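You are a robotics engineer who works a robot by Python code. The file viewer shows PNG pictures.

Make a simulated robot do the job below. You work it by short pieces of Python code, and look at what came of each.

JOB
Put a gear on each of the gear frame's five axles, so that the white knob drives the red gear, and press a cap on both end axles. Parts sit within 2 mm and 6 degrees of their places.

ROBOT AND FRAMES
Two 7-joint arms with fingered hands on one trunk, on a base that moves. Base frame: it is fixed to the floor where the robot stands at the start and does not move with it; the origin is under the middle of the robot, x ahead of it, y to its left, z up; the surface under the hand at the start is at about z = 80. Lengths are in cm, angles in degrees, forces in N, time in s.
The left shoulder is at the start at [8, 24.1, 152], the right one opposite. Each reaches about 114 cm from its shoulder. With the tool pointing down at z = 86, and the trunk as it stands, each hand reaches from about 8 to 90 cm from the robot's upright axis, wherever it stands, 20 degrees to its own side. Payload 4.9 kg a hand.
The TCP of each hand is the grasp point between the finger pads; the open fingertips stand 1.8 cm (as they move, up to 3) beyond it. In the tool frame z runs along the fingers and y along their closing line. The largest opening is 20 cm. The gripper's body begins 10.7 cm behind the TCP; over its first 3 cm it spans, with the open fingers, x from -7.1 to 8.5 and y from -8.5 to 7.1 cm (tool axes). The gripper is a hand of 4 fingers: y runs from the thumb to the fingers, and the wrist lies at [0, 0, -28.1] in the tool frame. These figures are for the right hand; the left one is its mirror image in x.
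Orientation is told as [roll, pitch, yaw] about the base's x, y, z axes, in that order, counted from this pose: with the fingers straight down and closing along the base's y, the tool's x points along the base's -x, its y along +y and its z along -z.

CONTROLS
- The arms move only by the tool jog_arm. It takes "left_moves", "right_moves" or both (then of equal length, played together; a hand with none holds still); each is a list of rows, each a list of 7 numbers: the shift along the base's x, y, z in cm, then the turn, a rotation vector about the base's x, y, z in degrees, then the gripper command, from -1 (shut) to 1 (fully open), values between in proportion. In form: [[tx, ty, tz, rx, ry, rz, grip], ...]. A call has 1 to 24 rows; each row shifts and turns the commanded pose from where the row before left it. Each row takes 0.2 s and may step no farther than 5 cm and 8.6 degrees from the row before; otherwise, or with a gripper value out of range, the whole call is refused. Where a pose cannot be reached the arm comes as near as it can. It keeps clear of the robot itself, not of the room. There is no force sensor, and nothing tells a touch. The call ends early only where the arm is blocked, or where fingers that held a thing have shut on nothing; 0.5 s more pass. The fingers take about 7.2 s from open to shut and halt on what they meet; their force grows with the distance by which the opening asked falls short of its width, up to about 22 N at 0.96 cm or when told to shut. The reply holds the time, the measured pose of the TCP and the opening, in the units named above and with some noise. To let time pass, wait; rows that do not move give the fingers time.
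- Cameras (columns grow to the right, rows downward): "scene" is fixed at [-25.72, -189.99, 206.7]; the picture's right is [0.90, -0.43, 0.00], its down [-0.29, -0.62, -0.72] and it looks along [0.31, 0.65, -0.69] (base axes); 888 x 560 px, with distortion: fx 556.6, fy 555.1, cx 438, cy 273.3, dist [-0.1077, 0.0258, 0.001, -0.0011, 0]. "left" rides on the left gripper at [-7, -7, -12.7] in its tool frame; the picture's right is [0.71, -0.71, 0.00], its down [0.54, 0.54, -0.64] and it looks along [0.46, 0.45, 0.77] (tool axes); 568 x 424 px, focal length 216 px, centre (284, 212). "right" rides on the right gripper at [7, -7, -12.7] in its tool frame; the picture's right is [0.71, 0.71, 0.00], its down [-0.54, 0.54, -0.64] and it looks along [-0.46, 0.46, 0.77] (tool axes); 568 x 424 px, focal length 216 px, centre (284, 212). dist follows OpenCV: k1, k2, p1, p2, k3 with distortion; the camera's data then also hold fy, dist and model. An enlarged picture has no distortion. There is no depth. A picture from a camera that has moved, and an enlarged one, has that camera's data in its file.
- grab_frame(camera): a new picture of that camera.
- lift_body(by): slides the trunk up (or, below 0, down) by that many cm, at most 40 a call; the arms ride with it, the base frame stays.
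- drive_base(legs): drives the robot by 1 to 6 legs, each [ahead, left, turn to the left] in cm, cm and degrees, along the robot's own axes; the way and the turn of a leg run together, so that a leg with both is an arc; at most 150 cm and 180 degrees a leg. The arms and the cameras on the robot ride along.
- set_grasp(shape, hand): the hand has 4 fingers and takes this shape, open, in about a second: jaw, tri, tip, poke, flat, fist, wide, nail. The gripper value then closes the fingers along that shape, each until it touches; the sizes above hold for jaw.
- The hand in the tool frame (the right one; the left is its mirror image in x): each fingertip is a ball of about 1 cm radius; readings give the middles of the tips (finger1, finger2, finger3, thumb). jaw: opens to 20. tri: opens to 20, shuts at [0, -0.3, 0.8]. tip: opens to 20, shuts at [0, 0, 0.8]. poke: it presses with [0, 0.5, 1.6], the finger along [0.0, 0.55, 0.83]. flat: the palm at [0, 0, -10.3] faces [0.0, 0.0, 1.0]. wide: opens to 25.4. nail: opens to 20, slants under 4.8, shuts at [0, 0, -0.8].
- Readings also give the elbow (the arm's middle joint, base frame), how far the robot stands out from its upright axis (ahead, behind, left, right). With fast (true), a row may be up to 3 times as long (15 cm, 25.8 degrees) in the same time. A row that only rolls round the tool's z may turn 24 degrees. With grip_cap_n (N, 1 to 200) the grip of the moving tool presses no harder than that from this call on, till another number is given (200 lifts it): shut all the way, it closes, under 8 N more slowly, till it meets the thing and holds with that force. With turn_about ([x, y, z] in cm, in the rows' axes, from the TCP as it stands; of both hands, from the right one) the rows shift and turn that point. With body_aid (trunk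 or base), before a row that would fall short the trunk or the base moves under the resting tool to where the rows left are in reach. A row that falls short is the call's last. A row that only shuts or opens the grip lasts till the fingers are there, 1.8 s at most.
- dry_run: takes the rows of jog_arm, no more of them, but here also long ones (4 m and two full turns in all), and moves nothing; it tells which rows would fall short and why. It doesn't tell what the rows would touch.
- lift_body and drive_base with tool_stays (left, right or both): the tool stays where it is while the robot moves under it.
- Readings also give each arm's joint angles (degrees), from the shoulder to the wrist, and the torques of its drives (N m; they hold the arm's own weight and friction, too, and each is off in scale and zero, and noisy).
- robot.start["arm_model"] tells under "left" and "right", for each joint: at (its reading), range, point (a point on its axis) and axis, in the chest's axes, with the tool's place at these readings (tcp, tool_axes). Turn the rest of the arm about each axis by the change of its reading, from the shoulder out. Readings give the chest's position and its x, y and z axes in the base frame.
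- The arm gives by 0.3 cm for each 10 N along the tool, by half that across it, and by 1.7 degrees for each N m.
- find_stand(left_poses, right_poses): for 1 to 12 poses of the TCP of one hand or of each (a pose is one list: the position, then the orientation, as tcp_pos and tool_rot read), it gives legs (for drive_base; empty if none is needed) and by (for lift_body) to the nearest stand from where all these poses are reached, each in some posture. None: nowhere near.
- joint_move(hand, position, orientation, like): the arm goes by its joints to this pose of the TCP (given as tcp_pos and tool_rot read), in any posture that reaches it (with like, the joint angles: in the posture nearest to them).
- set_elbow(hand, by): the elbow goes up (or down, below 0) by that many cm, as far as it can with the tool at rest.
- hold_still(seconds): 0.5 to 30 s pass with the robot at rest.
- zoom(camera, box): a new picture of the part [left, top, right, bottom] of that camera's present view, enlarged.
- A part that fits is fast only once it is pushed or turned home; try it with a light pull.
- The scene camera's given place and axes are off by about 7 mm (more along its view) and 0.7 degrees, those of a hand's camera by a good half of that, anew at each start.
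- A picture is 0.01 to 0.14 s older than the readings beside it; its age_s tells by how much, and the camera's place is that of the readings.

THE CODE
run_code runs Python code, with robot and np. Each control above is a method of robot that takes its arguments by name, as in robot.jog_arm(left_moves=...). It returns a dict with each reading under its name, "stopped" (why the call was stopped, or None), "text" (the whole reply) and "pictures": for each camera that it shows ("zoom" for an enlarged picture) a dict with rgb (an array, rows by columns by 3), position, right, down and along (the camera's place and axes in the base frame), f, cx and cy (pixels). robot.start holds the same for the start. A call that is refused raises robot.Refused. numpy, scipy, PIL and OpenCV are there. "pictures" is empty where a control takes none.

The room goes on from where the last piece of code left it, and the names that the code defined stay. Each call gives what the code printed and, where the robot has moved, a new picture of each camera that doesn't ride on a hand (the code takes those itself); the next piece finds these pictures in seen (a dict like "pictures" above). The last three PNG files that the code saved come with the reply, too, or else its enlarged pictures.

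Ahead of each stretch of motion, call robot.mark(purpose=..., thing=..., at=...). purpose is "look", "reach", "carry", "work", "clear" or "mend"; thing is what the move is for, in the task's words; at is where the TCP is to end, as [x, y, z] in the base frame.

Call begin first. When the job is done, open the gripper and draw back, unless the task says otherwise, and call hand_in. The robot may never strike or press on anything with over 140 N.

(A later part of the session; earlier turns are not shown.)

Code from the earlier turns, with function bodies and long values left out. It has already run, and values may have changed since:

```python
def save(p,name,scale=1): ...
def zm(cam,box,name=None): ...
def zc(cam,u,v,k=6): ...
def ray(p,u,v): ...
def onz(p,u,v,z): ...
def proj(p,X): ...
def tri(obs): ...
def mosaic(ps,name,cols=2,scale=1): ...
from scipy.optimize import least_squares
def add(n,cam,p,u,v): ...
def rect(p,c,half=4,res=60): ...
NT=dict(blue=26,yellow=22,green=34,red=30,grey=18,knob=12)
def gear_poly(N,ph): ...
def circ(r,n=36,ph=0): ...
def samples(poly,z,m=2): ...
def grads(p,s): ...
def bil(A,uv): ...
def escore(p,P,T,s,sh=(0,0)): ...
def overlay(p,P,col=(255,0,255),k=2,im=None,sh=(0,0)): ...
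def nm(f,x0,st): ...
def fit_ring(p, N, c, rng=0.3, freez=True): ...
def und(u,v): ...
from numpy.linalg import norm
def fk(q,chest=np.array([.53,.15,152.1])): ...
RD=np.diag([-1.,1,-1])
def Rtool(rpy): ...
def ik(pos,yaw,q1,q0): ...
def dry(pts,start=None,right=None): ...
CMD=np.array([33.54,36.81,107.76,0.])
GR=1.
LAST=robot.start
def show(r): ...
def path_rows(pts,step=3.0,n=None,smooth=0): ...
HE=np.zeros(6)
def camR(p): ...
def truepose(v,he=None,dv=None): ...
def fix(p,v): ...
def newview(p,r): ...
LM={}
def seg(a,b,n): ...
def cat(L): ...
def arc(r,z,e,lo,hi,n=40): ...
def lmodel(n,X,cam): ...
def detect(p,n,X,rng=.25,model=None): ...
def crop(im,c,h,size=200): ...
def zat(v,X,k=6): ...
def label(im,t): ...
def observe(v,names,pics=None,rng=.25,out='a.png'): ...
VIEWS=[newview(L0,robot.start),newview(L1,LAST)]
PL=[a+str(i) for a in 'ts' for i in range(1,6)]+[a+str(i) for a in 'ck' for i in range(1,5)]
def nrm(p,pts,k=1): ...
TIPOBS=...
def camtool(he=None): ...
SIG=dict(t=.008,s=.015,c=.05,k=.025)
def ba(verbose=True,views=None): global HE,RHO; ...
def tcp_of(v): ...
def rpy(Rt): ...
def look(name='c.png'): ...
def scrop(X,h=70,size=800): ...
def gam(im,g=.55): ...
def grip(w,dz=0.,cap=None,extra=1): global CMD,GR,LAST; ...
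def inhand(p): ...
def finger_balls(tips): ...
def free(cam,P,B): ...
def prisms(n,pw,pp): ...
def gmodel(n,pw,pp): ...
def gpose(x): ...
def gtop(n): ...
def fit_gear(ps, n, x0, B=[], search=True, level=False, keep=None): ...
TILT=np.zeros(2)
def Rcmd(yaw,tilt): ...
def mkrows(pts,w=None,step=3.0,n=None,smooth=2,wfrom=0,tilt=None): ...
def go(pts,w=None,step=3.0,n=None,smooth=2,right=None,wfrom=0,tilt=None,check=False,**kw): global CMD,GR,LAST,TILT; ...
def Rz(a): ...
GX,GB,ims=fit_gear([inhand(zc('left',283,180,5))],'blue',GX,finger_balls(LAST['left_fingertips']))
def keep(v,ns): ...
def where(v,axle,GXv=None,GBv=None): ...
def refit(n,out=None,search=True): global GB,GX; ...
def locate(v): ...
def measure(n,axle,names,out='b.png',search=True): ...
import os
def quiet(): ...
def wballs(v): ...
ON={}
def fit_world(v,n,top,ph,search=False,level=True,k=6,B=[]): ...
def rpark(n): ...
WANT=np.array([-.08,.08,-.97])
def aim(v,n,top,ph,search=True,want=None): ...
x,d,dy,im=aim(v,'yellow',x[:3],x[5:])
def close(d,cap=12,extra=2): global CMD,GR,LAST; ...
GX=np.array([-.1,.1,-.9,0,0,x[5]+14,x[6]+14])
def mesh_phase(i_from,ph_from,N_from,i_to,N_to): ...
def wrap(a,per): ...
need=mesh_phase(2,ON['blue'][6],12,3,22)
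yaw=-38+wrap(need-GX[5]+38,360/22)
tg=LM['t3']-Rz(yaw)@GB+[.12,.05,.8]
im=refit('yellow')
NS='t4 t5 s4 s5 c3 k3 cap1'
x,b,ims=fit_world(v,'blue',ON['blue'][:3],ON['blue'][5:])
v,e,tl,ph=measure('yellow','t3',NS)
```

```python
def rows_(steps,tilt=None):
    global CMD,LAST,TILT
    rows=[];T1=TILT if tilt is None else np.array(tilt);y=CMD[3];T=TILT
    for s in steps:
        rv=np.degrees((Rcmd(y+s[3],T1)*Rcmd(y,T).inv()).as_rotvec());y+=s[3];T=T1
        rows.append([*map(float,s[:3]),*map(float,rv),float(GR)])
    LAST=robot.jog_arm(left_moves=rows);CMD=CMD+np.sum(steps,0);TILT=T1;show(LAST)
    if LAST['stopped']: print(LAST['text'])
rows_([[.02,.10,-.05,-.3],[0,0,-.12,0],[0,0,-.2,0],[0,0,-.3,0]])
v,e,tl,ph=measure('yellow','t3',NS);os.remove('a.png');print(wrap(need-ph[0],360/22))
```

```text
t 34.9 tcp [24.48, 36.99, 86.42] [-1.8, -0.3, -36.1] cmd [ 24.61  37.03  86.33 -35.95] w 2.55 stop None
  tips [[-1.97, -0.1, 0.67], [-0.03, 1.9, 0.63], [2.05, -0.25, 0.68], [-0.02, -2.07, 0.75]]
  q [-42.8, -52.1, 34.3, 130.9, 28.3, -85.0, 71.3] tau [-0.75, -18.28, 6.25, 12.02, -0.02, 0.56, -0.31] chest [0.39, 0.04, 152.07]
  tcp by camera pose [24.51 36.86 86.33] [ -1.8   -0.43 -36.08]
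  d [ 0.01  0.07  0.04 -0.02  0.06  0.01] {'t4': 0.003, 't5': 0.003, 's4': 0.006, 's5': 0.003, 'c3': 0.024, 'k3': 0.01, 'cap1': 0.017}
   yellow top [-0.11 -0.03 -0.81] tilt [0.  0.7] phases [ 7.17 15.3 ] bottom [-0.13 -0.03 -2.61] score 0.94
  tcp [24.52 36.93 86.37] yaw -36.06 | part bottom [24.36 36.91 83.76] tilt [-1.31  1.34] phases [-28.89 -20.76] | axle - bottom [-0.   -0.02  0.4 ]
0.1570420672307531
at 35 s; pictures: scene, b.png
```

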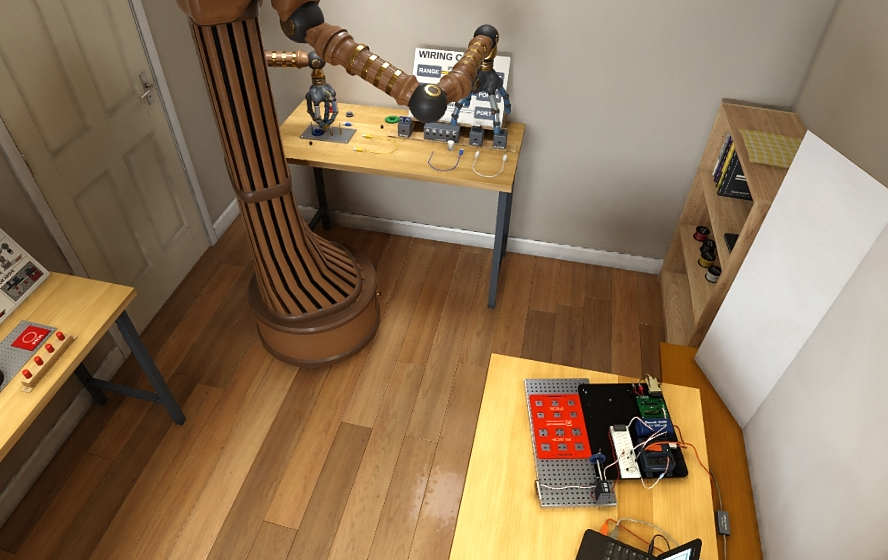

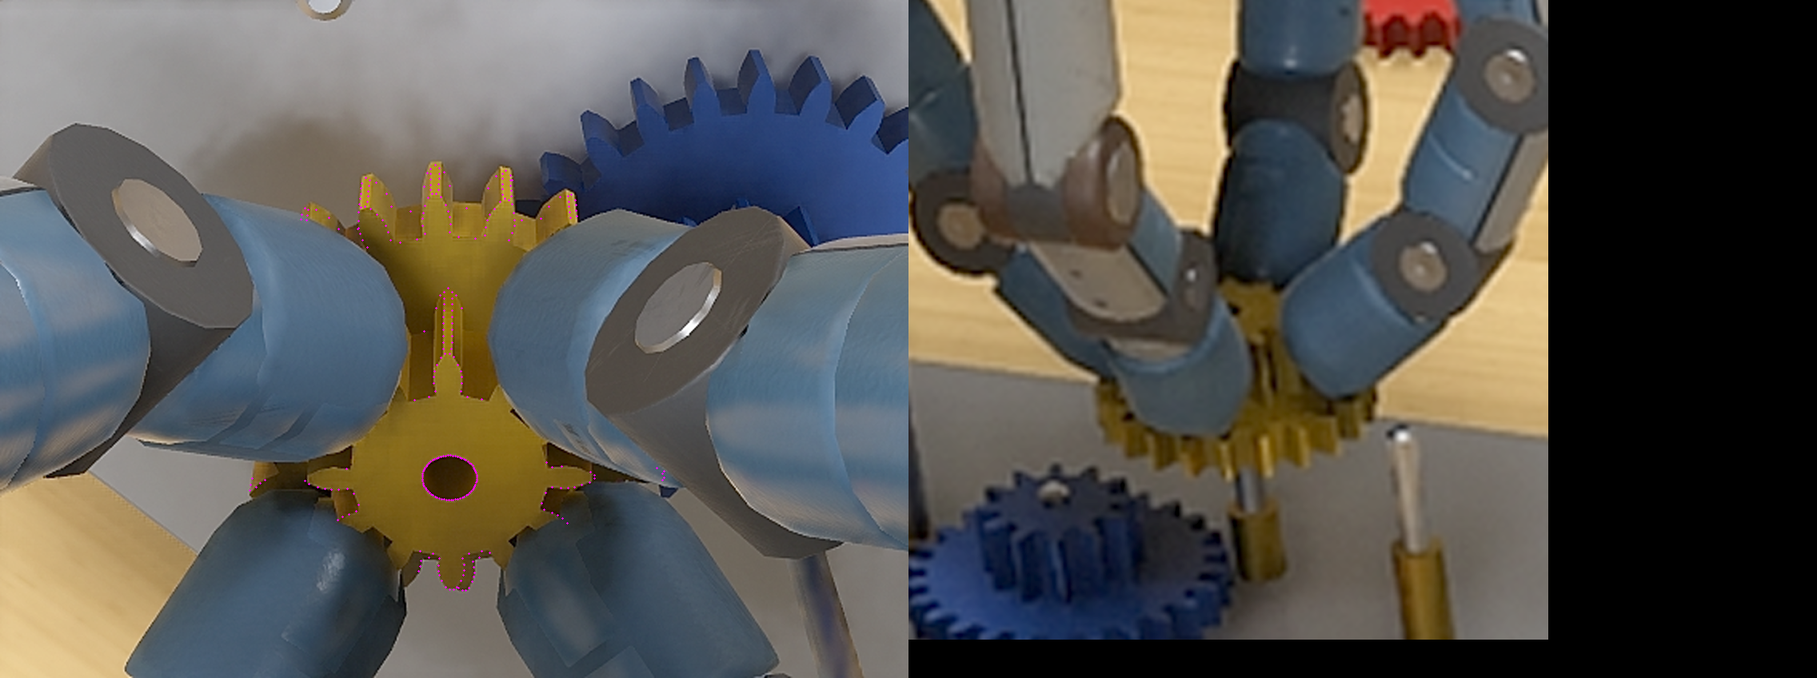

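```python
rows_([[-.06,-.07,-.25,0],[0,0,-.4,0],[0,0,-.35,0],[0,0,-.25,0],[0,0,-.25,0],[0,0,-.22,0]])
v,e,tl,ph=measure('yellow','s3',NS,search=False);print(wrap(need-ph[0],360/22))
```

```text
t 36.4 tcp [24.44, 36.9, 84.67] [-1.8, -0.3, -35.9] cmd [ 24.55  36.96  84.61 -35.95] w 2.55 stop None
  tips [[-2.0, -0.22, 0.71], [-0.03, 1.9, 0.63], [2.05, -0.25, 0.68], [-0.02, -2.07, 0.75]]
  q [-42.5, -51.5, 33.1, 128.8, 27.3, -83.2, 70.8] tau [-0.6, -19.91, 5.27, 12.09, 0.51, -0.22, -0.27] chest [0.43, 0.04, 152.07]
  tcp by camera pose [24.35 37.   84.69] [ -1.76  -0.19 -36.06]
  d [ 0.08 -0.1   0.01 -0.06 -0.04 -0.01] {'t4': 0.001, 't5': 0.004, 's4': 0.011, 's5': 0.006, 'c3': 0.048, 'k3': 0.009, 'cap1': 0.004}
   yellow top [-0.08 -0.02 -0.81] tilt [ 1.52 -0.11] phases [ 6.52 14.66] bottom [-0.08  0.03 -2.61] score 0.75
  tcp [24.43 36.9  84.7 ] yaw -36.06 | part bottom [24.34 36.9  82.09] tilt [-0.43 -0.15] phases [-29.54 -21.4 ] | axle - bottom [ 0.02 -0.01 -0.16]
0.80725770656999
at 36 s; pictures: scene, a.png, b.png
```

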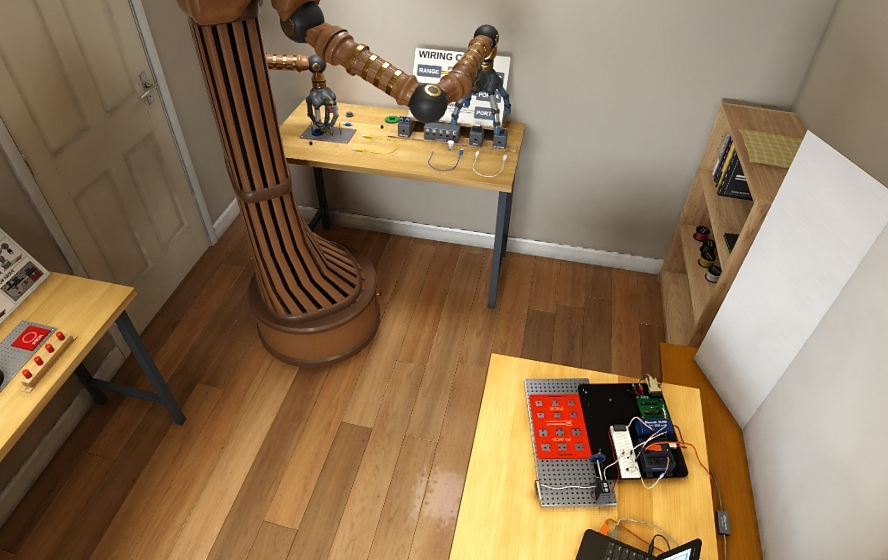

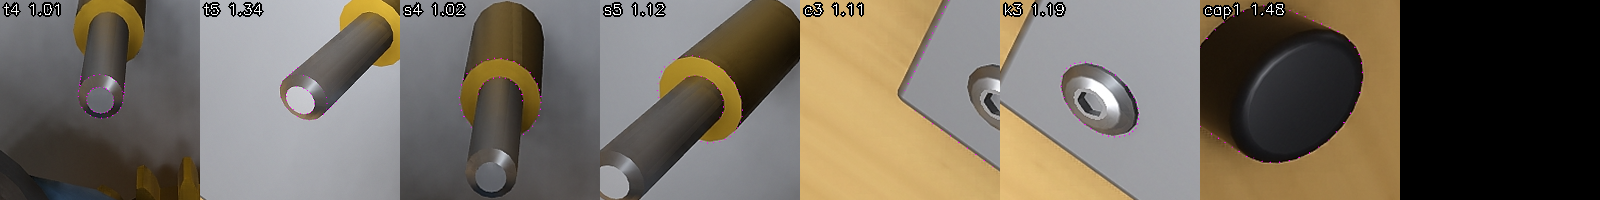

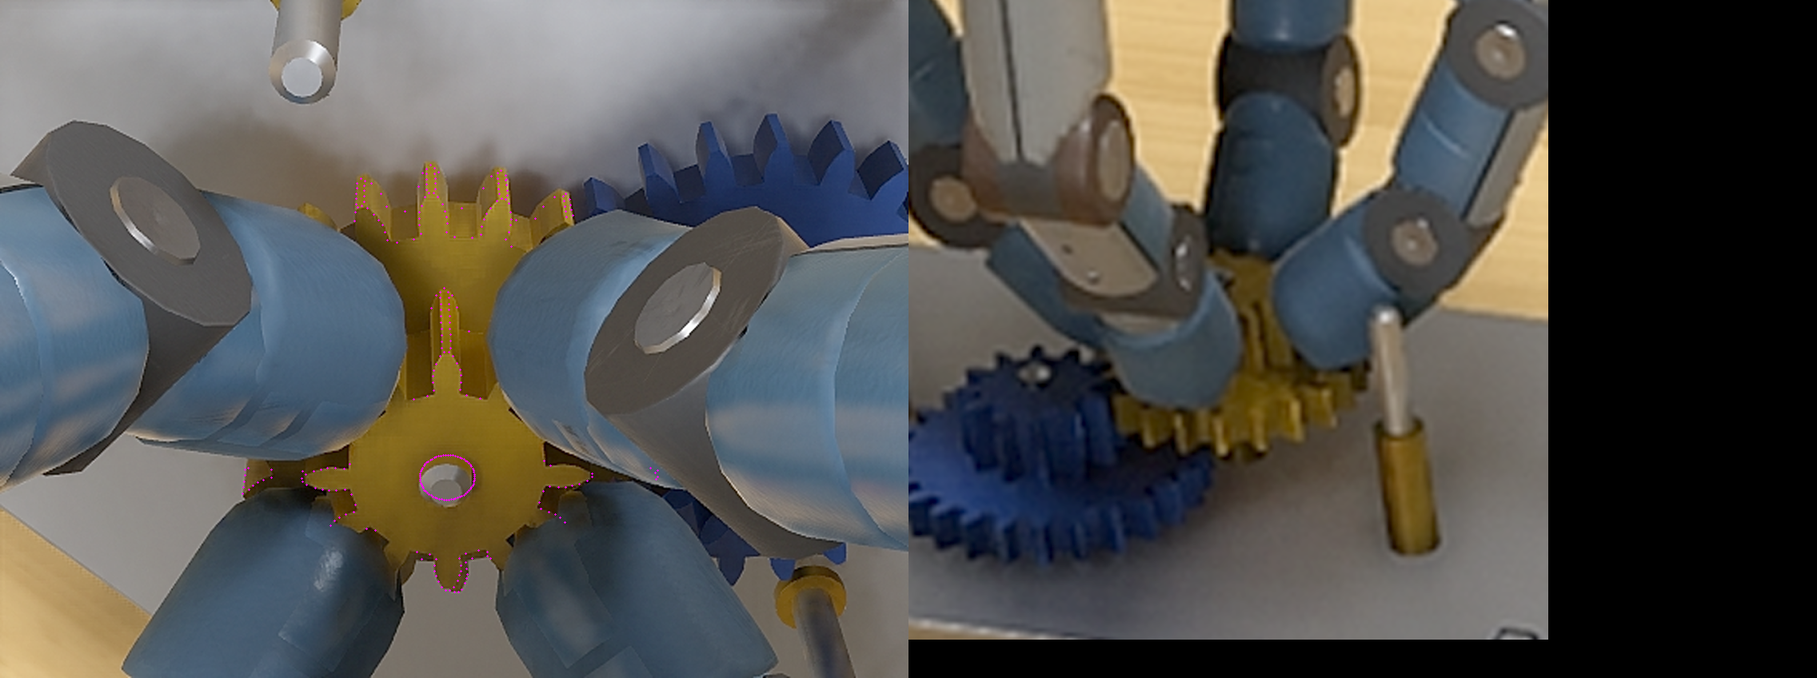

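```python
robot.mark(purpose='clear',thing='yellow gear',at=[25,37,90])
r=grip(3.1)
r=go([CMD+[0,0,4,0],[25.2,37,90,-37]],tilt=[0,-.2],step=2,w=3.4,wfrom=2)
v=look('c.png');observe(v,PL+['cap1','red'],rng=.25)
```

```text
t 37.3 tcp [24.39, 36.89, 84.66] [-1.8, -0.3, -36.0] cmd [ 24.55  36.96  84.61 -35.95] w 3.12 stop None
  tips [[-2.31, -0.12, 0.67], [0.06, 2.18, 0.71], [2.19, -0.12, 0.65], [-0.02, -2.29, 0.75]]
  q [-42.5, -51.5, 33.1, 128.8, 27.3, -83.1, 70.8] tau [-1.0, -18.94, 5.97, 11.69, 0.44, 0.11, -0.31] chest [0.4, 0.03, 152.07]
t 38.7 tcp [25.06, 36.87, 90.02] [-0.1, -0.2, -36.9] cmd [ 25.2  37.   90.  -37. ] w 3.4 stop None
  tips [[-2.6, 0.05, 0.79], [0.01, 2.61, 0.74], [2.64, -0.06, 0.78], [0.04, -2.6, 0.76]]
  q [-43.2, -52.7, 35.7, 136.3, 27.7, -89.2, 72.6] tau [-0.98, -18.46, 5.91, 11.82, 0.17, 0.16, -0.26] chest [0.44, 0.0, 151.98]
  tcp by camera pose [25.02 36.75 90.14] [ -0.07  -0.11 -36.84]
at 39 s; pictures: scene, c.png, a.png
```

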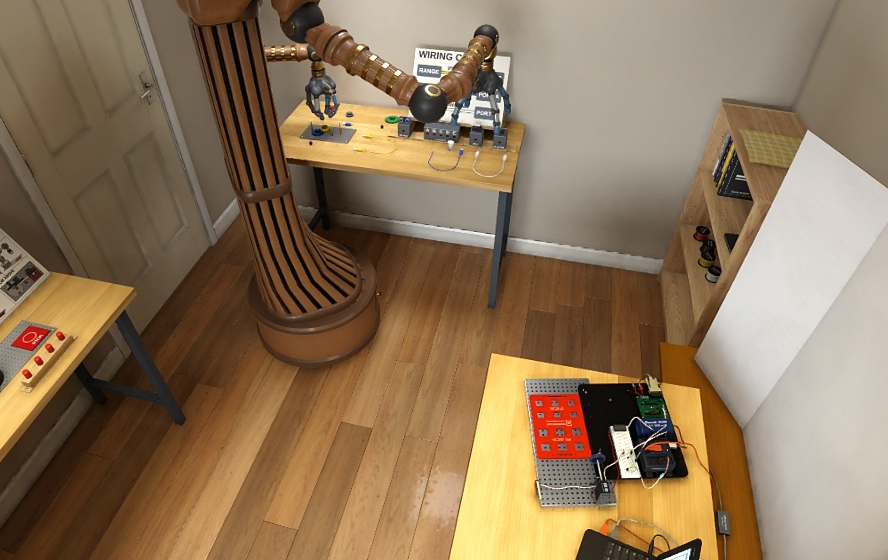

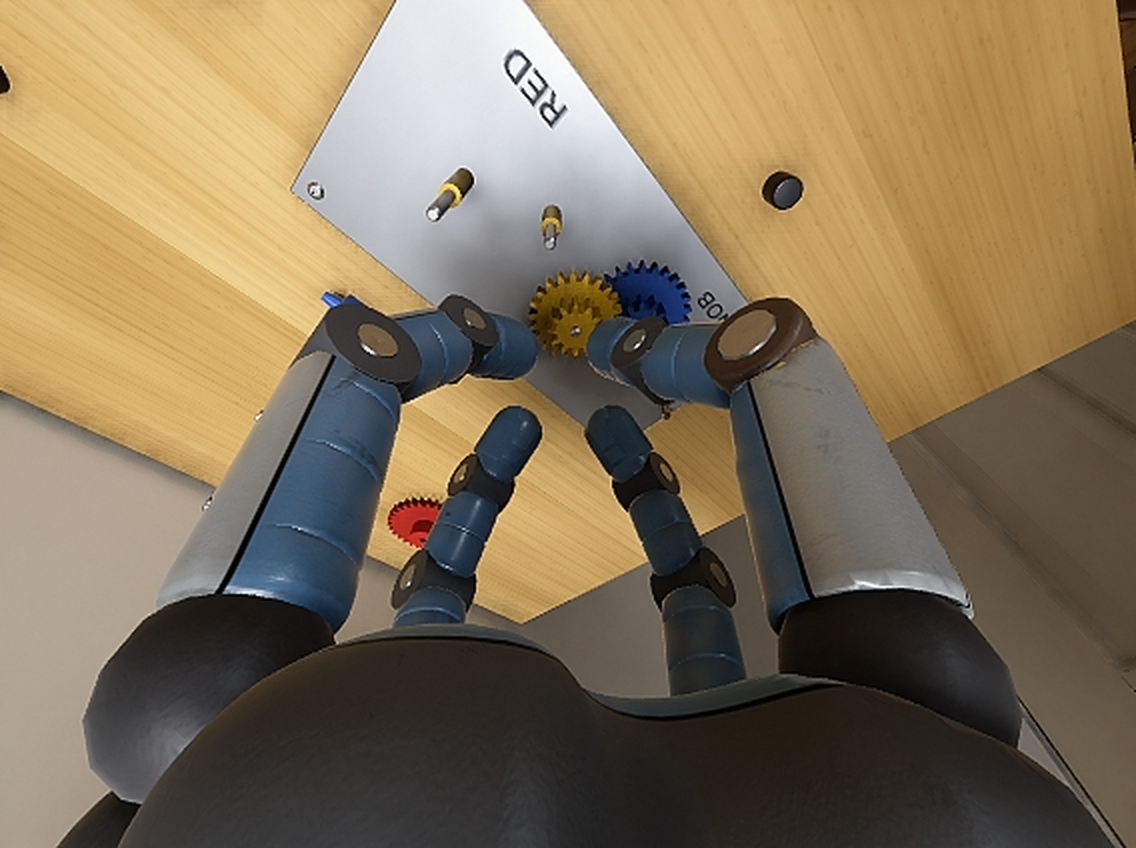

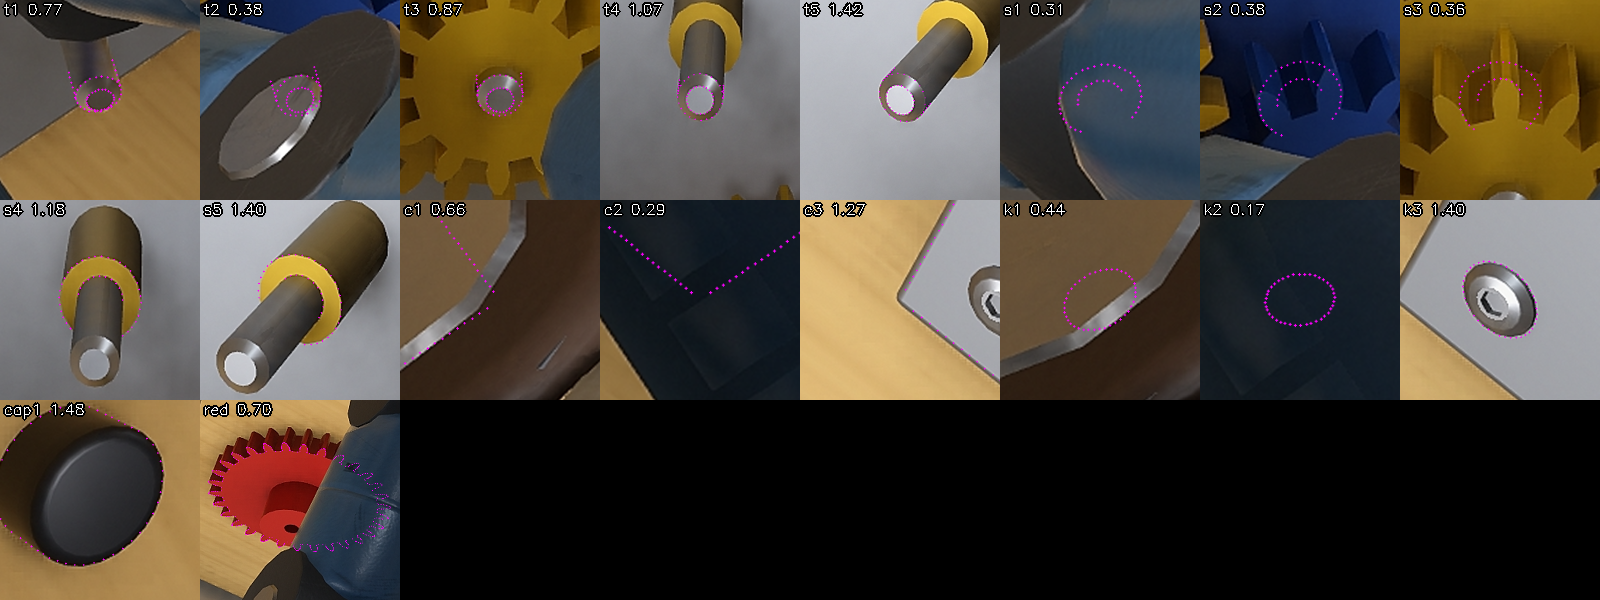

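```python
keep(v,'t1 t3 t4 t5 s4 s5 c3 k3 cap1 red');VIEWS.append(v);ba()
x,b,ims=fit_world(v,'yellow',LM['s3']+[0,0,1.8],[-29.5,-21.4]);ON['yellow']=x;print(b-LM['s3'])
x,b,ims2=fit_world(v,'blue',ON['blue'][:3],ON['blue'][5:],B=[(LM['s3'],2.4)]);ON['blue']=x
mosaic([ims[0],gam(scrop(LM['t3']),.7)],'a.png',2,.7)
robot.mark(purpose='reach',thing='green gear',at=[56.8,35.5,82.8])
r=go([[34,36.6,90,-52],[54,35.7,87.5,-86],[56.8,35.55,85.8,-88.2]],check=True)
v=look('b.png');x,d,dy,im=aim(v,'green',LM['green']+[0,0,1.2],[9.6,16.8])
save(zc('scene',395,95,4),'c.png')
```

```text
3 [-0.02 -0.07 -0.03  0.04  0.03  0.  ] {'t1': 0.003, 't4': 0.002, 't5': 0.001, 's4': 0.007, 's5': 0.006, 'c2': 0.027, 'c3': 0.016, 'k3': 0.003, 'cap1': 0.008, 'grey': 0.008} [-1.45]
4 [-0.04  0.03  0.04  0.04  0.07  0.03] {'t2': 0.005, 't3': 0.001, 't4': 0.002, 't5': 0.003, 's1': 0.038, 's4': 0.004, 's5': 0.002, 'c2': 0.019, 'c3': 0.017, 'k2': 0.012, 'k3': 0.002, 'k4': 0.005, 'cap1': 0.007} []
5 [-0.    0.01 -0.01 -0.02 -0.01 -0.03] {'t1': 0.002, 't3': 0.002, 't4': 0.002, 't5': 0.003, 's4': 0.005, 's5': 0.004, 'c3': 0.034, 'k3': 0.006, 'cap1': 0.005, 'red': 0.002} [-0.36]
HE [ 0.29  0.05 -0.18  0.02  0.17  0.45] [0.04 0.04 0.08 0.06 0.09 0.09] rho 1.041 cost 35.4
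{'blue': [46.98, 38.89, 80.61], 'c1': [12.54, 37.63, 80.78], 'cap1': [15.62, 30.17, 81.25], 'cap2': [49.62, 30.55, 81.25], 'green': [56.82, 35.54, 80.62], 'grey': [39.88, 48.56, 80.61], 'k1': [13.63, 37.77, 80.77], 'red': [33.75, 58.25, 80.61], 's1': [19.23, 40.14, 80.89], 's2': [20.96, 36.76, 80.93], 's3': [24.36, 36.88, 81.94], 's4': [26.09, 32.6, 82.94], 's5': [30.2, 31.65, 83.95], 't1': [19.23, 40.14, 85.71], 't2': [20.96, 36.76, 83.17], 't3': [24.36, 36.88, 84.17], 't4': [26.09, 32.6, 85.16], 't5': [30.2, 31.65, 86.76]}
[np.float64(3.796), np.float64(3.405), np.float64(4.616), np.float64(4.219)]
   yellow top [24.36 36.94 83.76] tilt [0. 0.] phases [-29.9  -21.58] bottom [24.36 36.94 81.96] score 0.85
[0.   0.06 0.02]
   blue top [20.95 36.8  82.8 ] tilt [0. 0.] phases [-26.15 -17.17] bottom [20.95 36.79 81.  ] score 0.84
t 42.0 tcp [56.53, 35.28, 85.99] [0.2, -0.1, -88.1] cmd [ 56.8   35.55  85.8  -88.2 ] w 3.4 stop None
  tips [[-2.74, 0.02, 0.8], [0.01, 2.61, 0.74], [2.64, -0.06, 0.78], [0.04, -2.6, 0.76]]
  q [-101.6, -40.6, 78.7, 99.2, 39.6, -89.3, 28.0] tau [-0.79, -25.41, 9.1, 10.63, 0.14, 0.25, -0.25] chest [0.67, -0.09, 151.97]
  tcp by camera pose [56.38 35.54 85.93] [  0.14  -0.08 -88.09]
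   green top [56.79 35.92 81.79] tilt [0. 0.] phases [ 9.34 16.47] bottom [56.79 35.92 79.99] score 0.76
  in hand [-0.38  0.41 -4.14] move [ 0.33  0.31 -3.17] turn -0.4
at 42 s; pictures: scene, a.png, b.png, c.png
```

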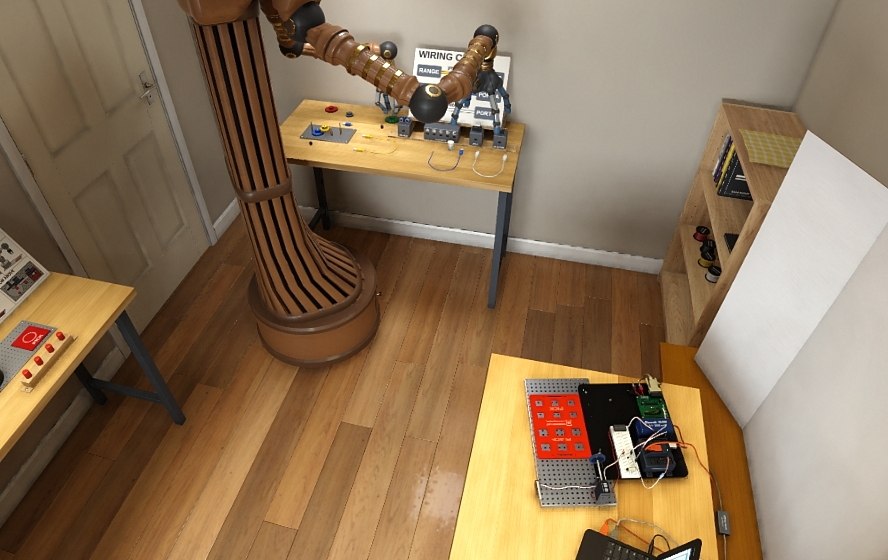

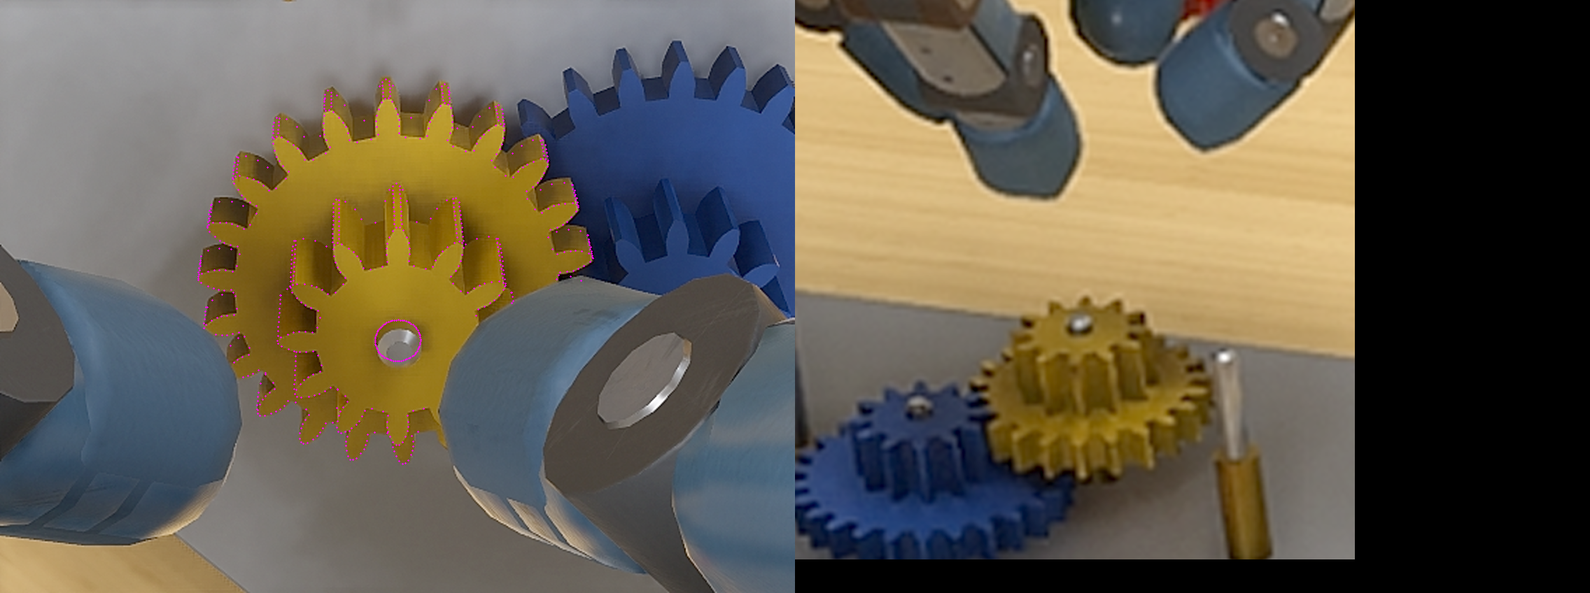

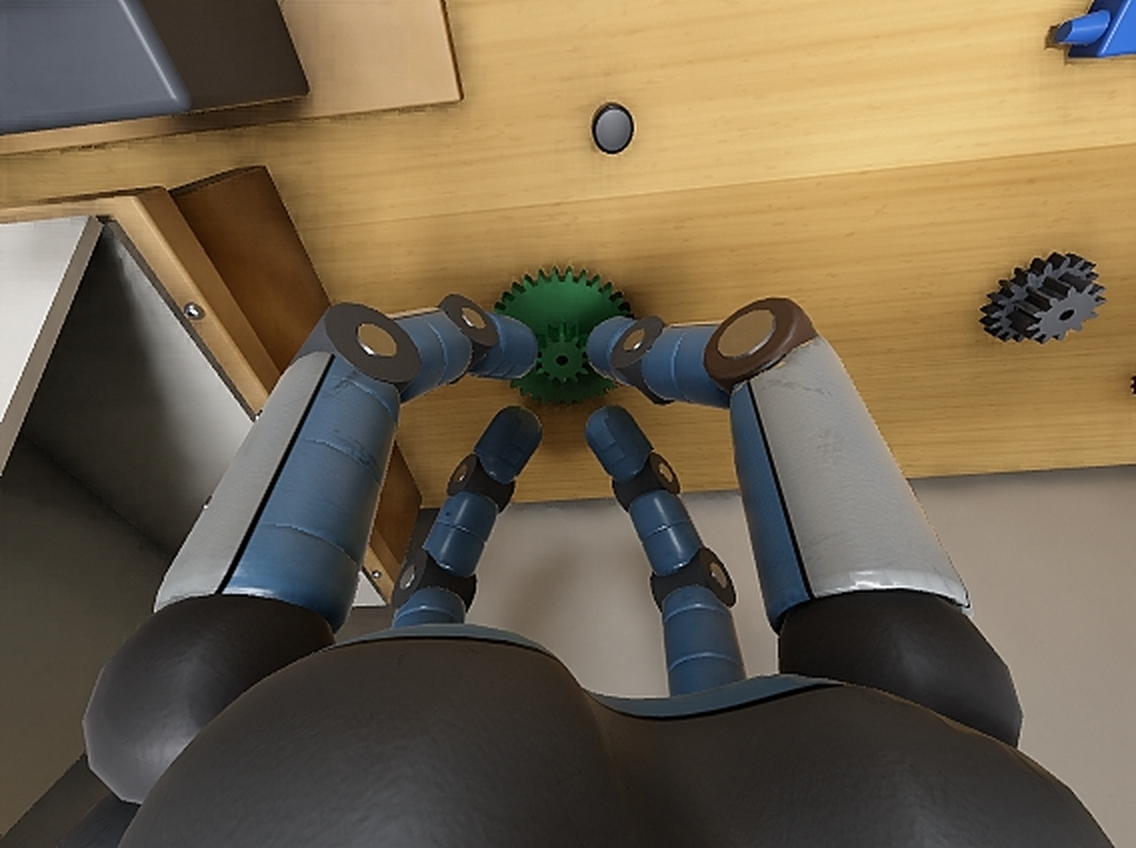

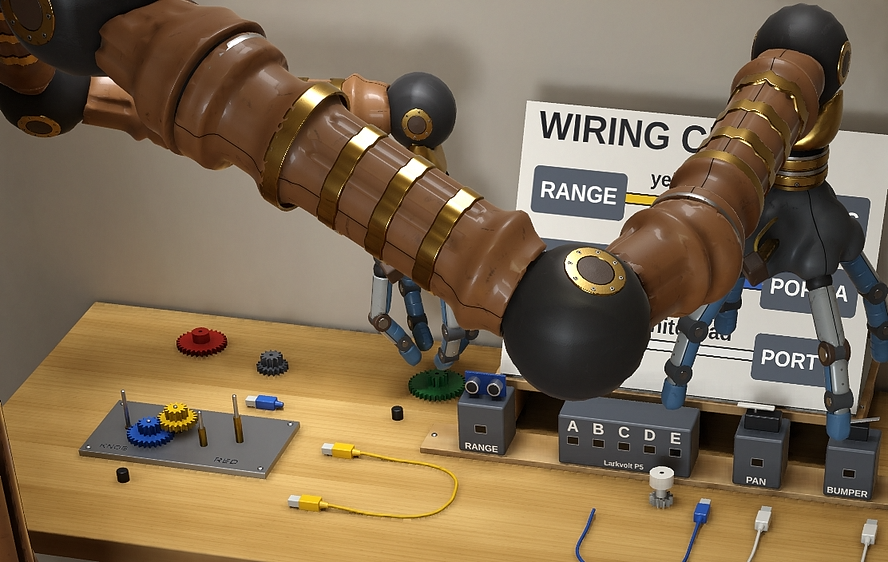

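```python
def ba(verbose=True):
    global HE,RHO,WANT
    Rc,tc=camtool();wc=Rc.T@(RD@WANT-tc)
    VS=VIEWS
    names=sorted({n for v in VS for n in v['obs']});ix={n:i for i,n in enumerate(names)};nv=len(VS)
    X0=np.array([LM[n] for n in names])
    def res(x,rep=False):
        he=x[:6];rho=x[6];dv=x[7:7+6*nv].reshape(-1,6);X=x[7+6*nv:].reshape(-1,3);r=[he/.25,[(rho-1)/.03],(dv/[.08,.08,.08,.07,.07,.07]).ravel(),((X-X0)/3).ravel()]
        for k,v in enumerate(VS):
            if not v['obs']: continue
            R,t=truepose(v,he,dv[k]);ns=list(v['obs']);Y=(X[[ix[n] for n in ns]]-t)@R
            d=np.array([[*v['obs'][n][:2],1] for n in ns]);d/=norm(d,axis=1)[:,None]
            e=np.cross(Y,d);sg=np.array([.012 if n in NT else .04 if n.startswith('cap') else SIG[n[0]] for n in ns])
            r.append((e/sg[:,None]).ravel())
            de=[(Y[i,2]-v['obs'][n][2])/(.004*Y[i,2]) for i,n in enumerate(ns) if v['obs'][n][2]];r.append(de)
            if rep and k>=nv-1: print(k,dv[k],{n:round(float(norm(e[i])),3) for i,n in enumerate(ns)},np.array(de))
        Rc,tc=camtool(he)
        for k,f,pts in TIPOBS:
            d=np.c_[pts,np.ones(len(pts))]@Rc.T;d/=norm(d,axis=1)[:,None]
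            e=norm(np.cross(VIEWS[k]['tips'][f]-tc,d),axis=1)-rho;r.append(e/.12)
        g=lambda n:X[ix[n]]
        for i,h in zip(range(1,6),(0,0,1,2,3)):
            r.append((g('t%d'%i)-g('s%d'%i))[:2]/.005);r.append([(g('s%d'%i)[2]-g('s2')[2]-h)/.02])
        r.append([(g('t3')[2]-g('t2')[2]-1)/.01,(g('t4')[2]-g('t3')[2]-1)/.01])
        for a in 'ck': r.append([(g(a+str(i))[2]-g(a+'1')[2])/.02 for i in (2,3,4)])
        r.append([(g(n)[2]-g('grey')[2])/.01 for n in ('blue','red','green','yellow') if n in ix]);r.append([(g('cap1')[2]-g('cap2')[2])/.02])
        return np.concatenate(r)
    x=np.r_[HE,1,np.ravel([v['d'] for v in VS]),X0.ravel()]
    s=least_squares(res,x,loss='soft_l1',f_scale=2,max_nfev=30);x=s.x
    HE=x[:6];RHO=x[6]
    for k,v in enumerate(VS): v['d']=x[7+6*k:13+6*k]
    for n,X in zip(names,x[7+6*nv:].reshape(-1,3)): LM[n]=X
    Rc,tc=camtool();WANT=RD@(Rc@wc+tc)
    res(x,True);print('HE',HE,'cost',round(s.cost,1),'WANT',WANT);print({n:LM[n].round(2).tolist() for n in names if n[0] in 'trg' or n[:3]=='cap'})
observe(v,['green','grey','cap2'],rng=.5,out='b.png');VIEWS.append(v);ba()
x,d,dy,im=aim(v,'green',LM['green']+[0,0,1.2],[9.6,16.8])
assert norm(d[:2])<.8 and abs(d[2]+3.2)<.4
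r=go([CMD+[d[0],d[1],d[2]*.4,dy],CMD+[*d,dy]+[0,0,.13,0]],step=1.,smooth=0,tilt=[0,-.05])
v=look(None);x,d,dy,im=aim(v,'green',x[:3],x[5:])
mosaic([im,gam(scrop(x[:3]),.7)],'a.png',2,.7)
```

```text
6 [ 0.02 -0.19 -0.02 -0.01 -0.    0.  ] {'green': 0.003, 'grey': 0.001, 'cap2': 0.014} [-0.16 -0.73]
HE [ 0.22  0.05 -0.13 -0.01  0.3   0.28] cost 31.6 WANT [-0.09  0.13 -1.  ]
{'cap1': [15.61, 30.19, 81.17], 'cap2': [49.66, 30.7, 81.17], 'green': [56.85, 35.73, 80.57], 'grey': [39.85, 48.68, 80.57], 'red': [33.67, 58.36, 80.57], 't1': [19.19, 40.19, 85.65], 't2': [20.94, 36.81, 83.11], 't3': [24.35, 36.94, 84.1], 't4': [26.1, 32.66, 85.1], 't5': [30.22, 31.72, 86.7]}
   green top [56.86 35.74 81.74] tilt [0. 0.] phases [ 9.59 16.75] bottom [56.86 35.75 79.94] score 0.79
  in hand [-0.39  0.46 -4.17] move [ 0.33  0.31 -3.17] turn -0.2
t 43.1 tcp [57.02, 35.71, 82.61] [0.2, -0.2, -88.1] cmd [ 57.13  35.86  82.76 -88.36] w 3.4 stop None
  tips [[-2.74, 0.02, 0.8], [0.01, 2.61, 0.74], [2.64, -0.06, 0.78], [0.04, -2.6, 0.76]]
  q [-102.6, -39.6, 78.5, 94.4, 38.7, -85.7, 26.2] tau [-0.62, -25.9, 8.89, 10.84, 0.1, 0.21, -0.22] chest [0.68, -0.09, 151.97]
  tcp by camera pose [56.91 35.87 82.8 ] [  0.14  -0.2  -88.15]
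   green top [56.86 35.79 81.78] tilt [0. 0.] phases [ 9.5 16.6] bottom [56.86 35.79 79.98] score 0.79
  in hand [ 0.07 -0.05 -1.02] move [-0.18 -0.17 -0.02] turn -0.2
at 43 s; pictures: scene, b.png, a.png
```

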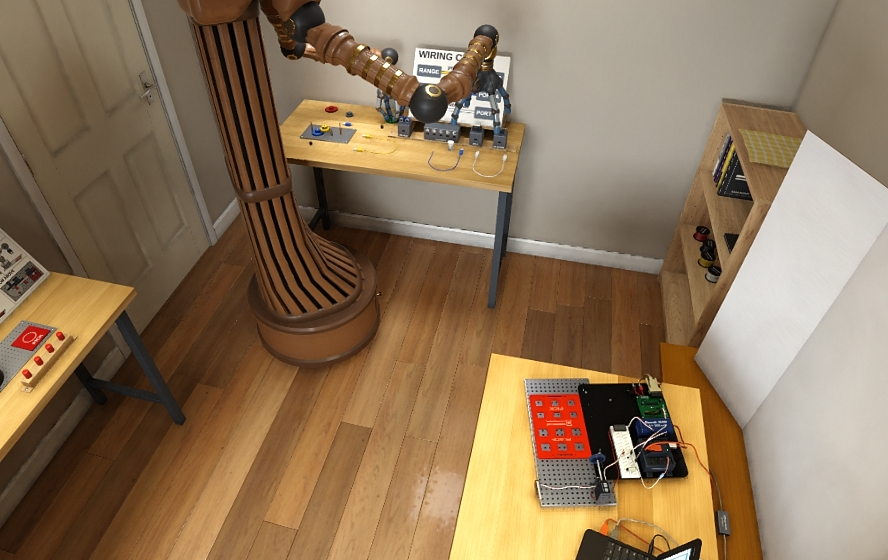

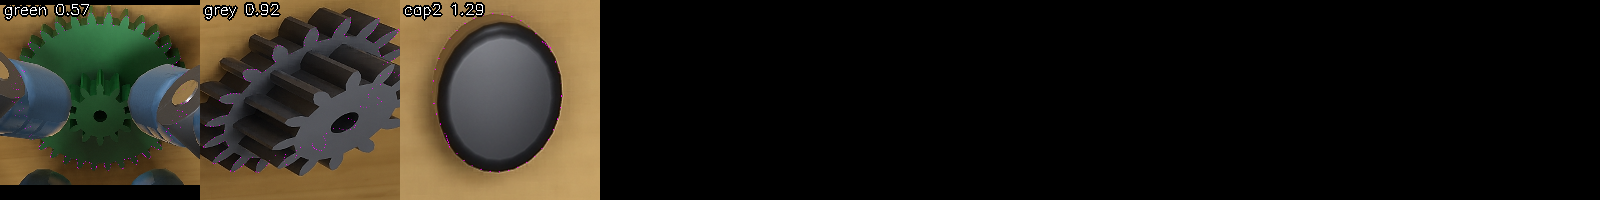

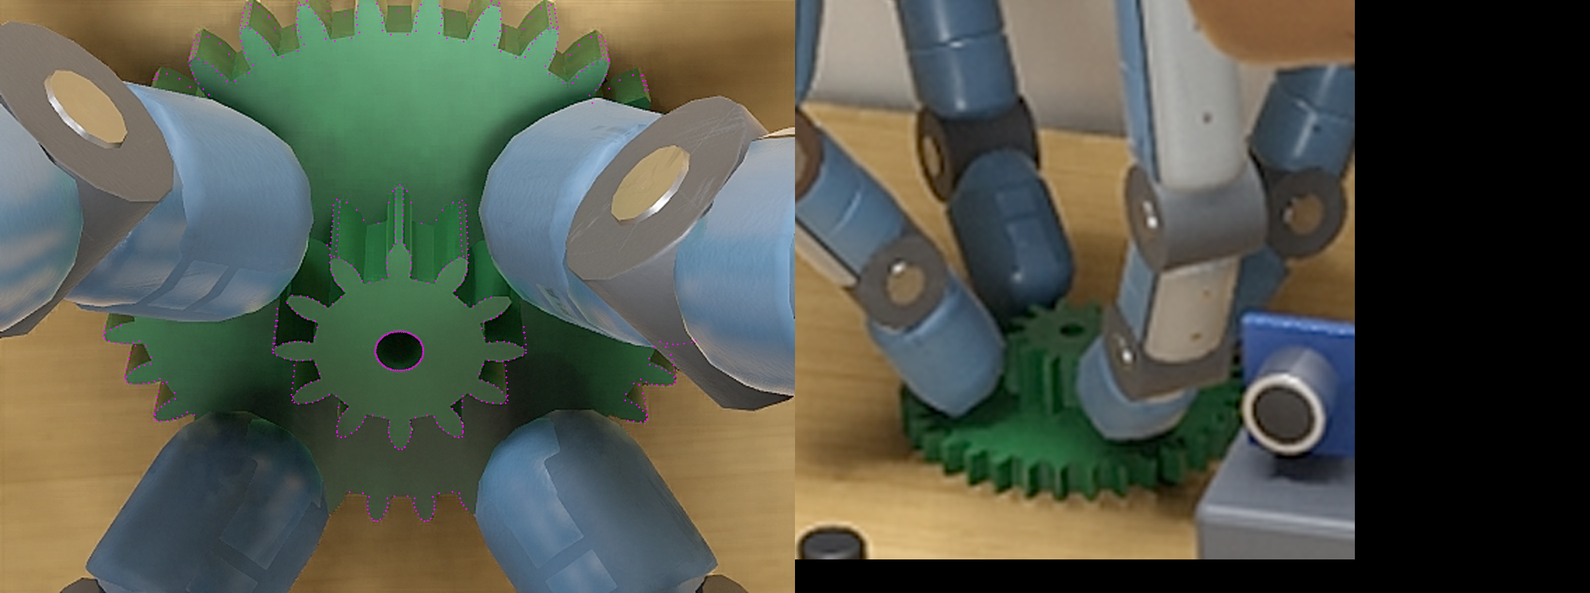

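```python
close(d*[.85,.85,1])
GX=np.array([-.1,.1,-.9,0,0,x[5]+88.2,x[6]+88.2]);im=refit('green')
mosaic([im,gam(scrop(x[:3]),.7)],'a.png',2,.6)
```

```text
t 44.5 tcp [56.85, 35.64, 82.83] [-0.2, 0.1, -88.1] cmd [ 56.98  35.72  82.74 -88.36] w 2.13 stop None
  tips [[-2.0, 0.09, 0.67], [0.07, 2.04, 0.64], [1.99, 0.13, 0.72], [0.03, -1.87, 0.83]]
  q [-103.0, -39.6, 78.6, 94.5, 38.7, -86.3, 26.5] tau [-1.13, -26.47, 8.94, 10.04, 0.16, 0.21, -0.28] chest [0.67, -0.09, 151.97]
   green top [-0.1   0.22 -1.06] tilt [ 0.3  -0.05] phases [ 2.47 14.99] bottom [-0.09  0.23 -2.86] score 0.74
at 45 s; pictures: scene, a.png
```

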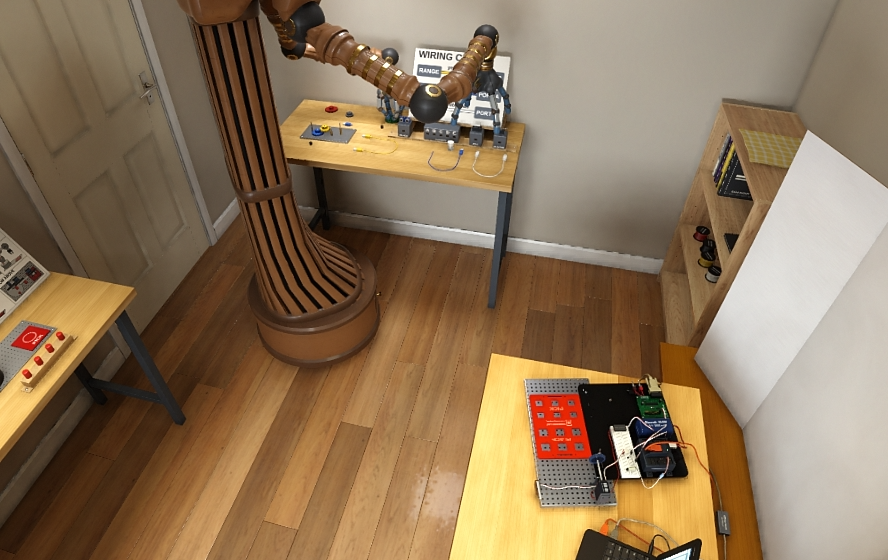

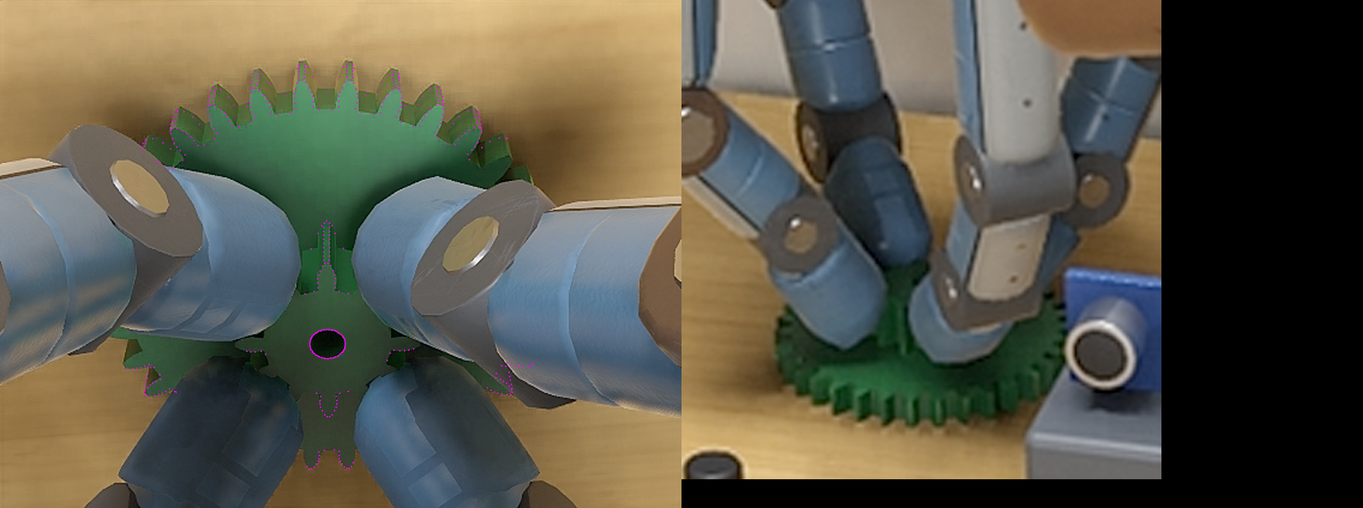

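```python
robot.mark(purpose='carry',thing='green gear',at=[26.1,32.7,85.7])
r=go([CMD+[0,0,.7,0]],n=3)
im=refit('green')
mosaic([im,gam(scrop(x[:3]),.7)],'a.png',2,.6)
```

```text
t 45.6 tcp [56.82, 35.58, 83.41] [-0.1, 0.1, -88.1] cmd [ 56.98  35.72  83.44 -88.36] w 2.13 stop None
  tips [[-2.03, -0.06, 0.71], [0.07, 2.04, 0.64], [1.99, 0.13, 0.72], [0.03, -1.87, 0.83]]
  q [-102.8, -39.8, 78.8, 95.3, 38.9, -87.0, 26.8] tau [-1.25, -27.47, 9.56, 10.28, 0.26, 0.0, -0.31] chest [0.68, -0.09, 151.97]
   green top [-0.1   0.21 -1.07] tilt [ 1.27 -0.58] phases [ 2.61 15.05] bottom [-0.08  0.25 -2.87] score 0.78
at 46 s; pictures: scene, a.png
```

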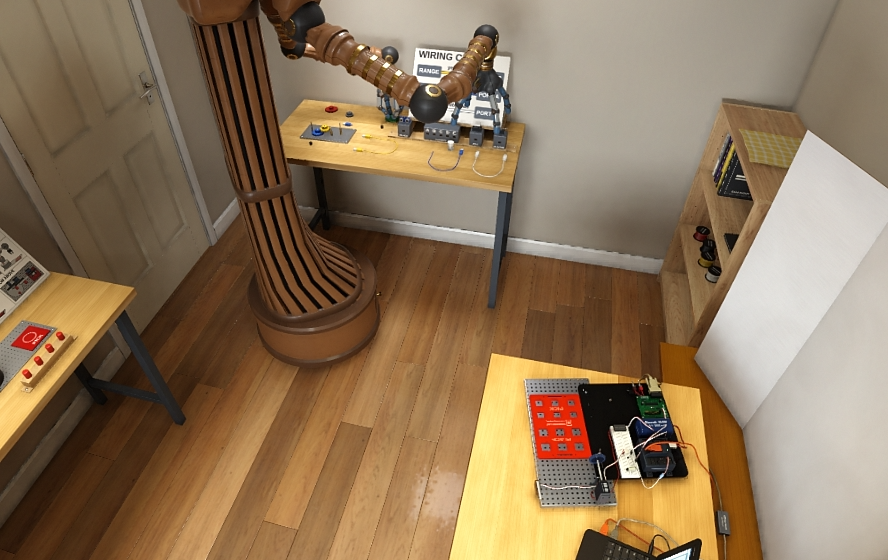

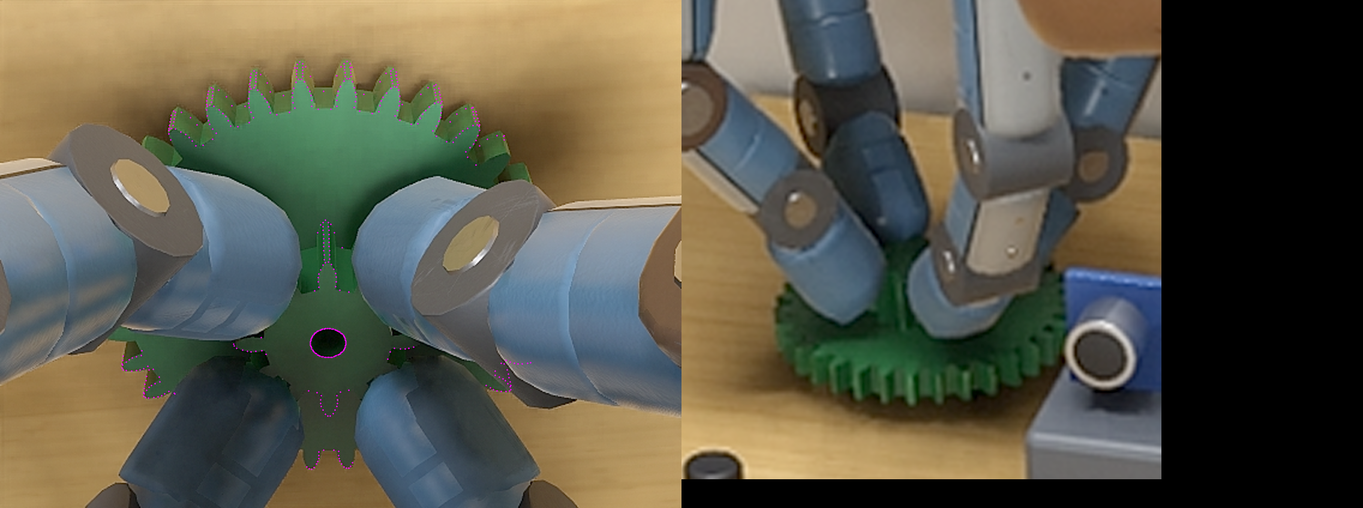

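```python
need=mesh_phase(3,ON['yellow'][6]+.2,12,4,34)
yaw=-130+wrap(need-GX[5]+130,360/34);print(need,yaw)
tg=LM['t4']-Rz(yaw)@GB+[.12,.12,2.2];tl=-(Rz(yaw)@np.r_[GX[3:5],0])[:2]-[0,.1]
r=go([CMD+[-.5,0,2.5,0],[42,34.3,90.3,-108],[tg[0]+1.5,tg[1],90.6,yaw],[*tg,yaw]],tilt=tl,check=True,step=2.5)
v=look('c.png');observe(v,PL+['cap1','grey','red','cap2'],rng=.3);im=refit('green')
```

```text
5.860593285688358 -134.39827525129274
t 49.1 tcp [30.45, 33.12, 90.7] [-0.9, 0.7, -129.0] cmd [  25.98   32.89   90.17 -134.4 ] w 0.0 stop stopped in row 15 (left hand): the held thing left the tool; the commanded pose is now the measured one
  tips [[-1.3, 0.08, 0.97], [-0.11, 1.2, 0.96], [1.29, 0.0, 0.93], [-0.01, -1.0, 1.06]]
  q [-67.3, -54.7, 40.8, 134.8, 31.5, -89.1, 0.6] tau [-1.21, -20.47, 6.93, 11.21, 0.24, -0.07, -0.3] chest [0.57, -0.04, 152.0]
clock: 49.1
left_tcp_pos: [30.45, 33.12, 90.7]
left_tool_rot: [-0.9, 0.7, -129.0]
left_grip_width: 0.0
left_shape: jaw
left_fingertips: [[-1.3, 0.08, 0.97], [-0.11, 1.2, 0.96], [1.29, 0.0, 0.93], [-0.01, -1.0, 1.06]]
left_joint angles: [-67.3, -54.7, 40.8, 134.8, 31.5, -89.1, 0.6]
left_joint torques: [-1.21, -20.47, 6.93, 11.21, 0.24, -0.07, -0.3]
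left_elbow: [-2.9, 57.1, 123.6]
right_tcp_pos: [65.84, -32.08, 112.77]
right_tool_rot: [0.0, 0.1, -0.1]
right_grip_width: 19.96
right_shape: jaw
right_fingertips: [[10.87, -0.12, 0.81], [0.0, 10.96, 0.83], [-10.84, 0.04, 0.83], [-0.01, -10.97, 0.75]]
right_joint angles: [58.7, 67.5, -85.0, 105.0, 69.2, -100.2, -46.6]
right_joint torques: [1.55, 24.76, 11.83, 6.98, 0.21, 0.17, 0.28]
right_elbow: [33.35, -57.56, 135.04]
left joints allow a turn about the tool's z of: [190.0, -220.0]
trunk travel left (down, up): [-53.7, 30.3]
robot x, y, heading: [0.0, 0.37, -0.2]
stands out: [77.8, 30.0, 66.3, 66.5]
chest position: [0.57, -0.04, 152.0]
chest axes: [[1.0, 0.0, -0.003], [0.0, 1.0, 0.0], [0.003, 0.0, 1.0]]
stopped in row 15 (left hand): the held thing left the tool; the commanded pose is now the measured one
  tcp by camera pose [30.29 33.42 90.65] [  -0.99    0.71 -129.01]
   green top [-0.63  1.09 -2.57] tilt [-0.31 -0.65] phases [ 7.12 19.25] bottom [-0.61  1.08 -4.37] score 0.28
at 49 s; pictures: scene, c.png, a.png
```

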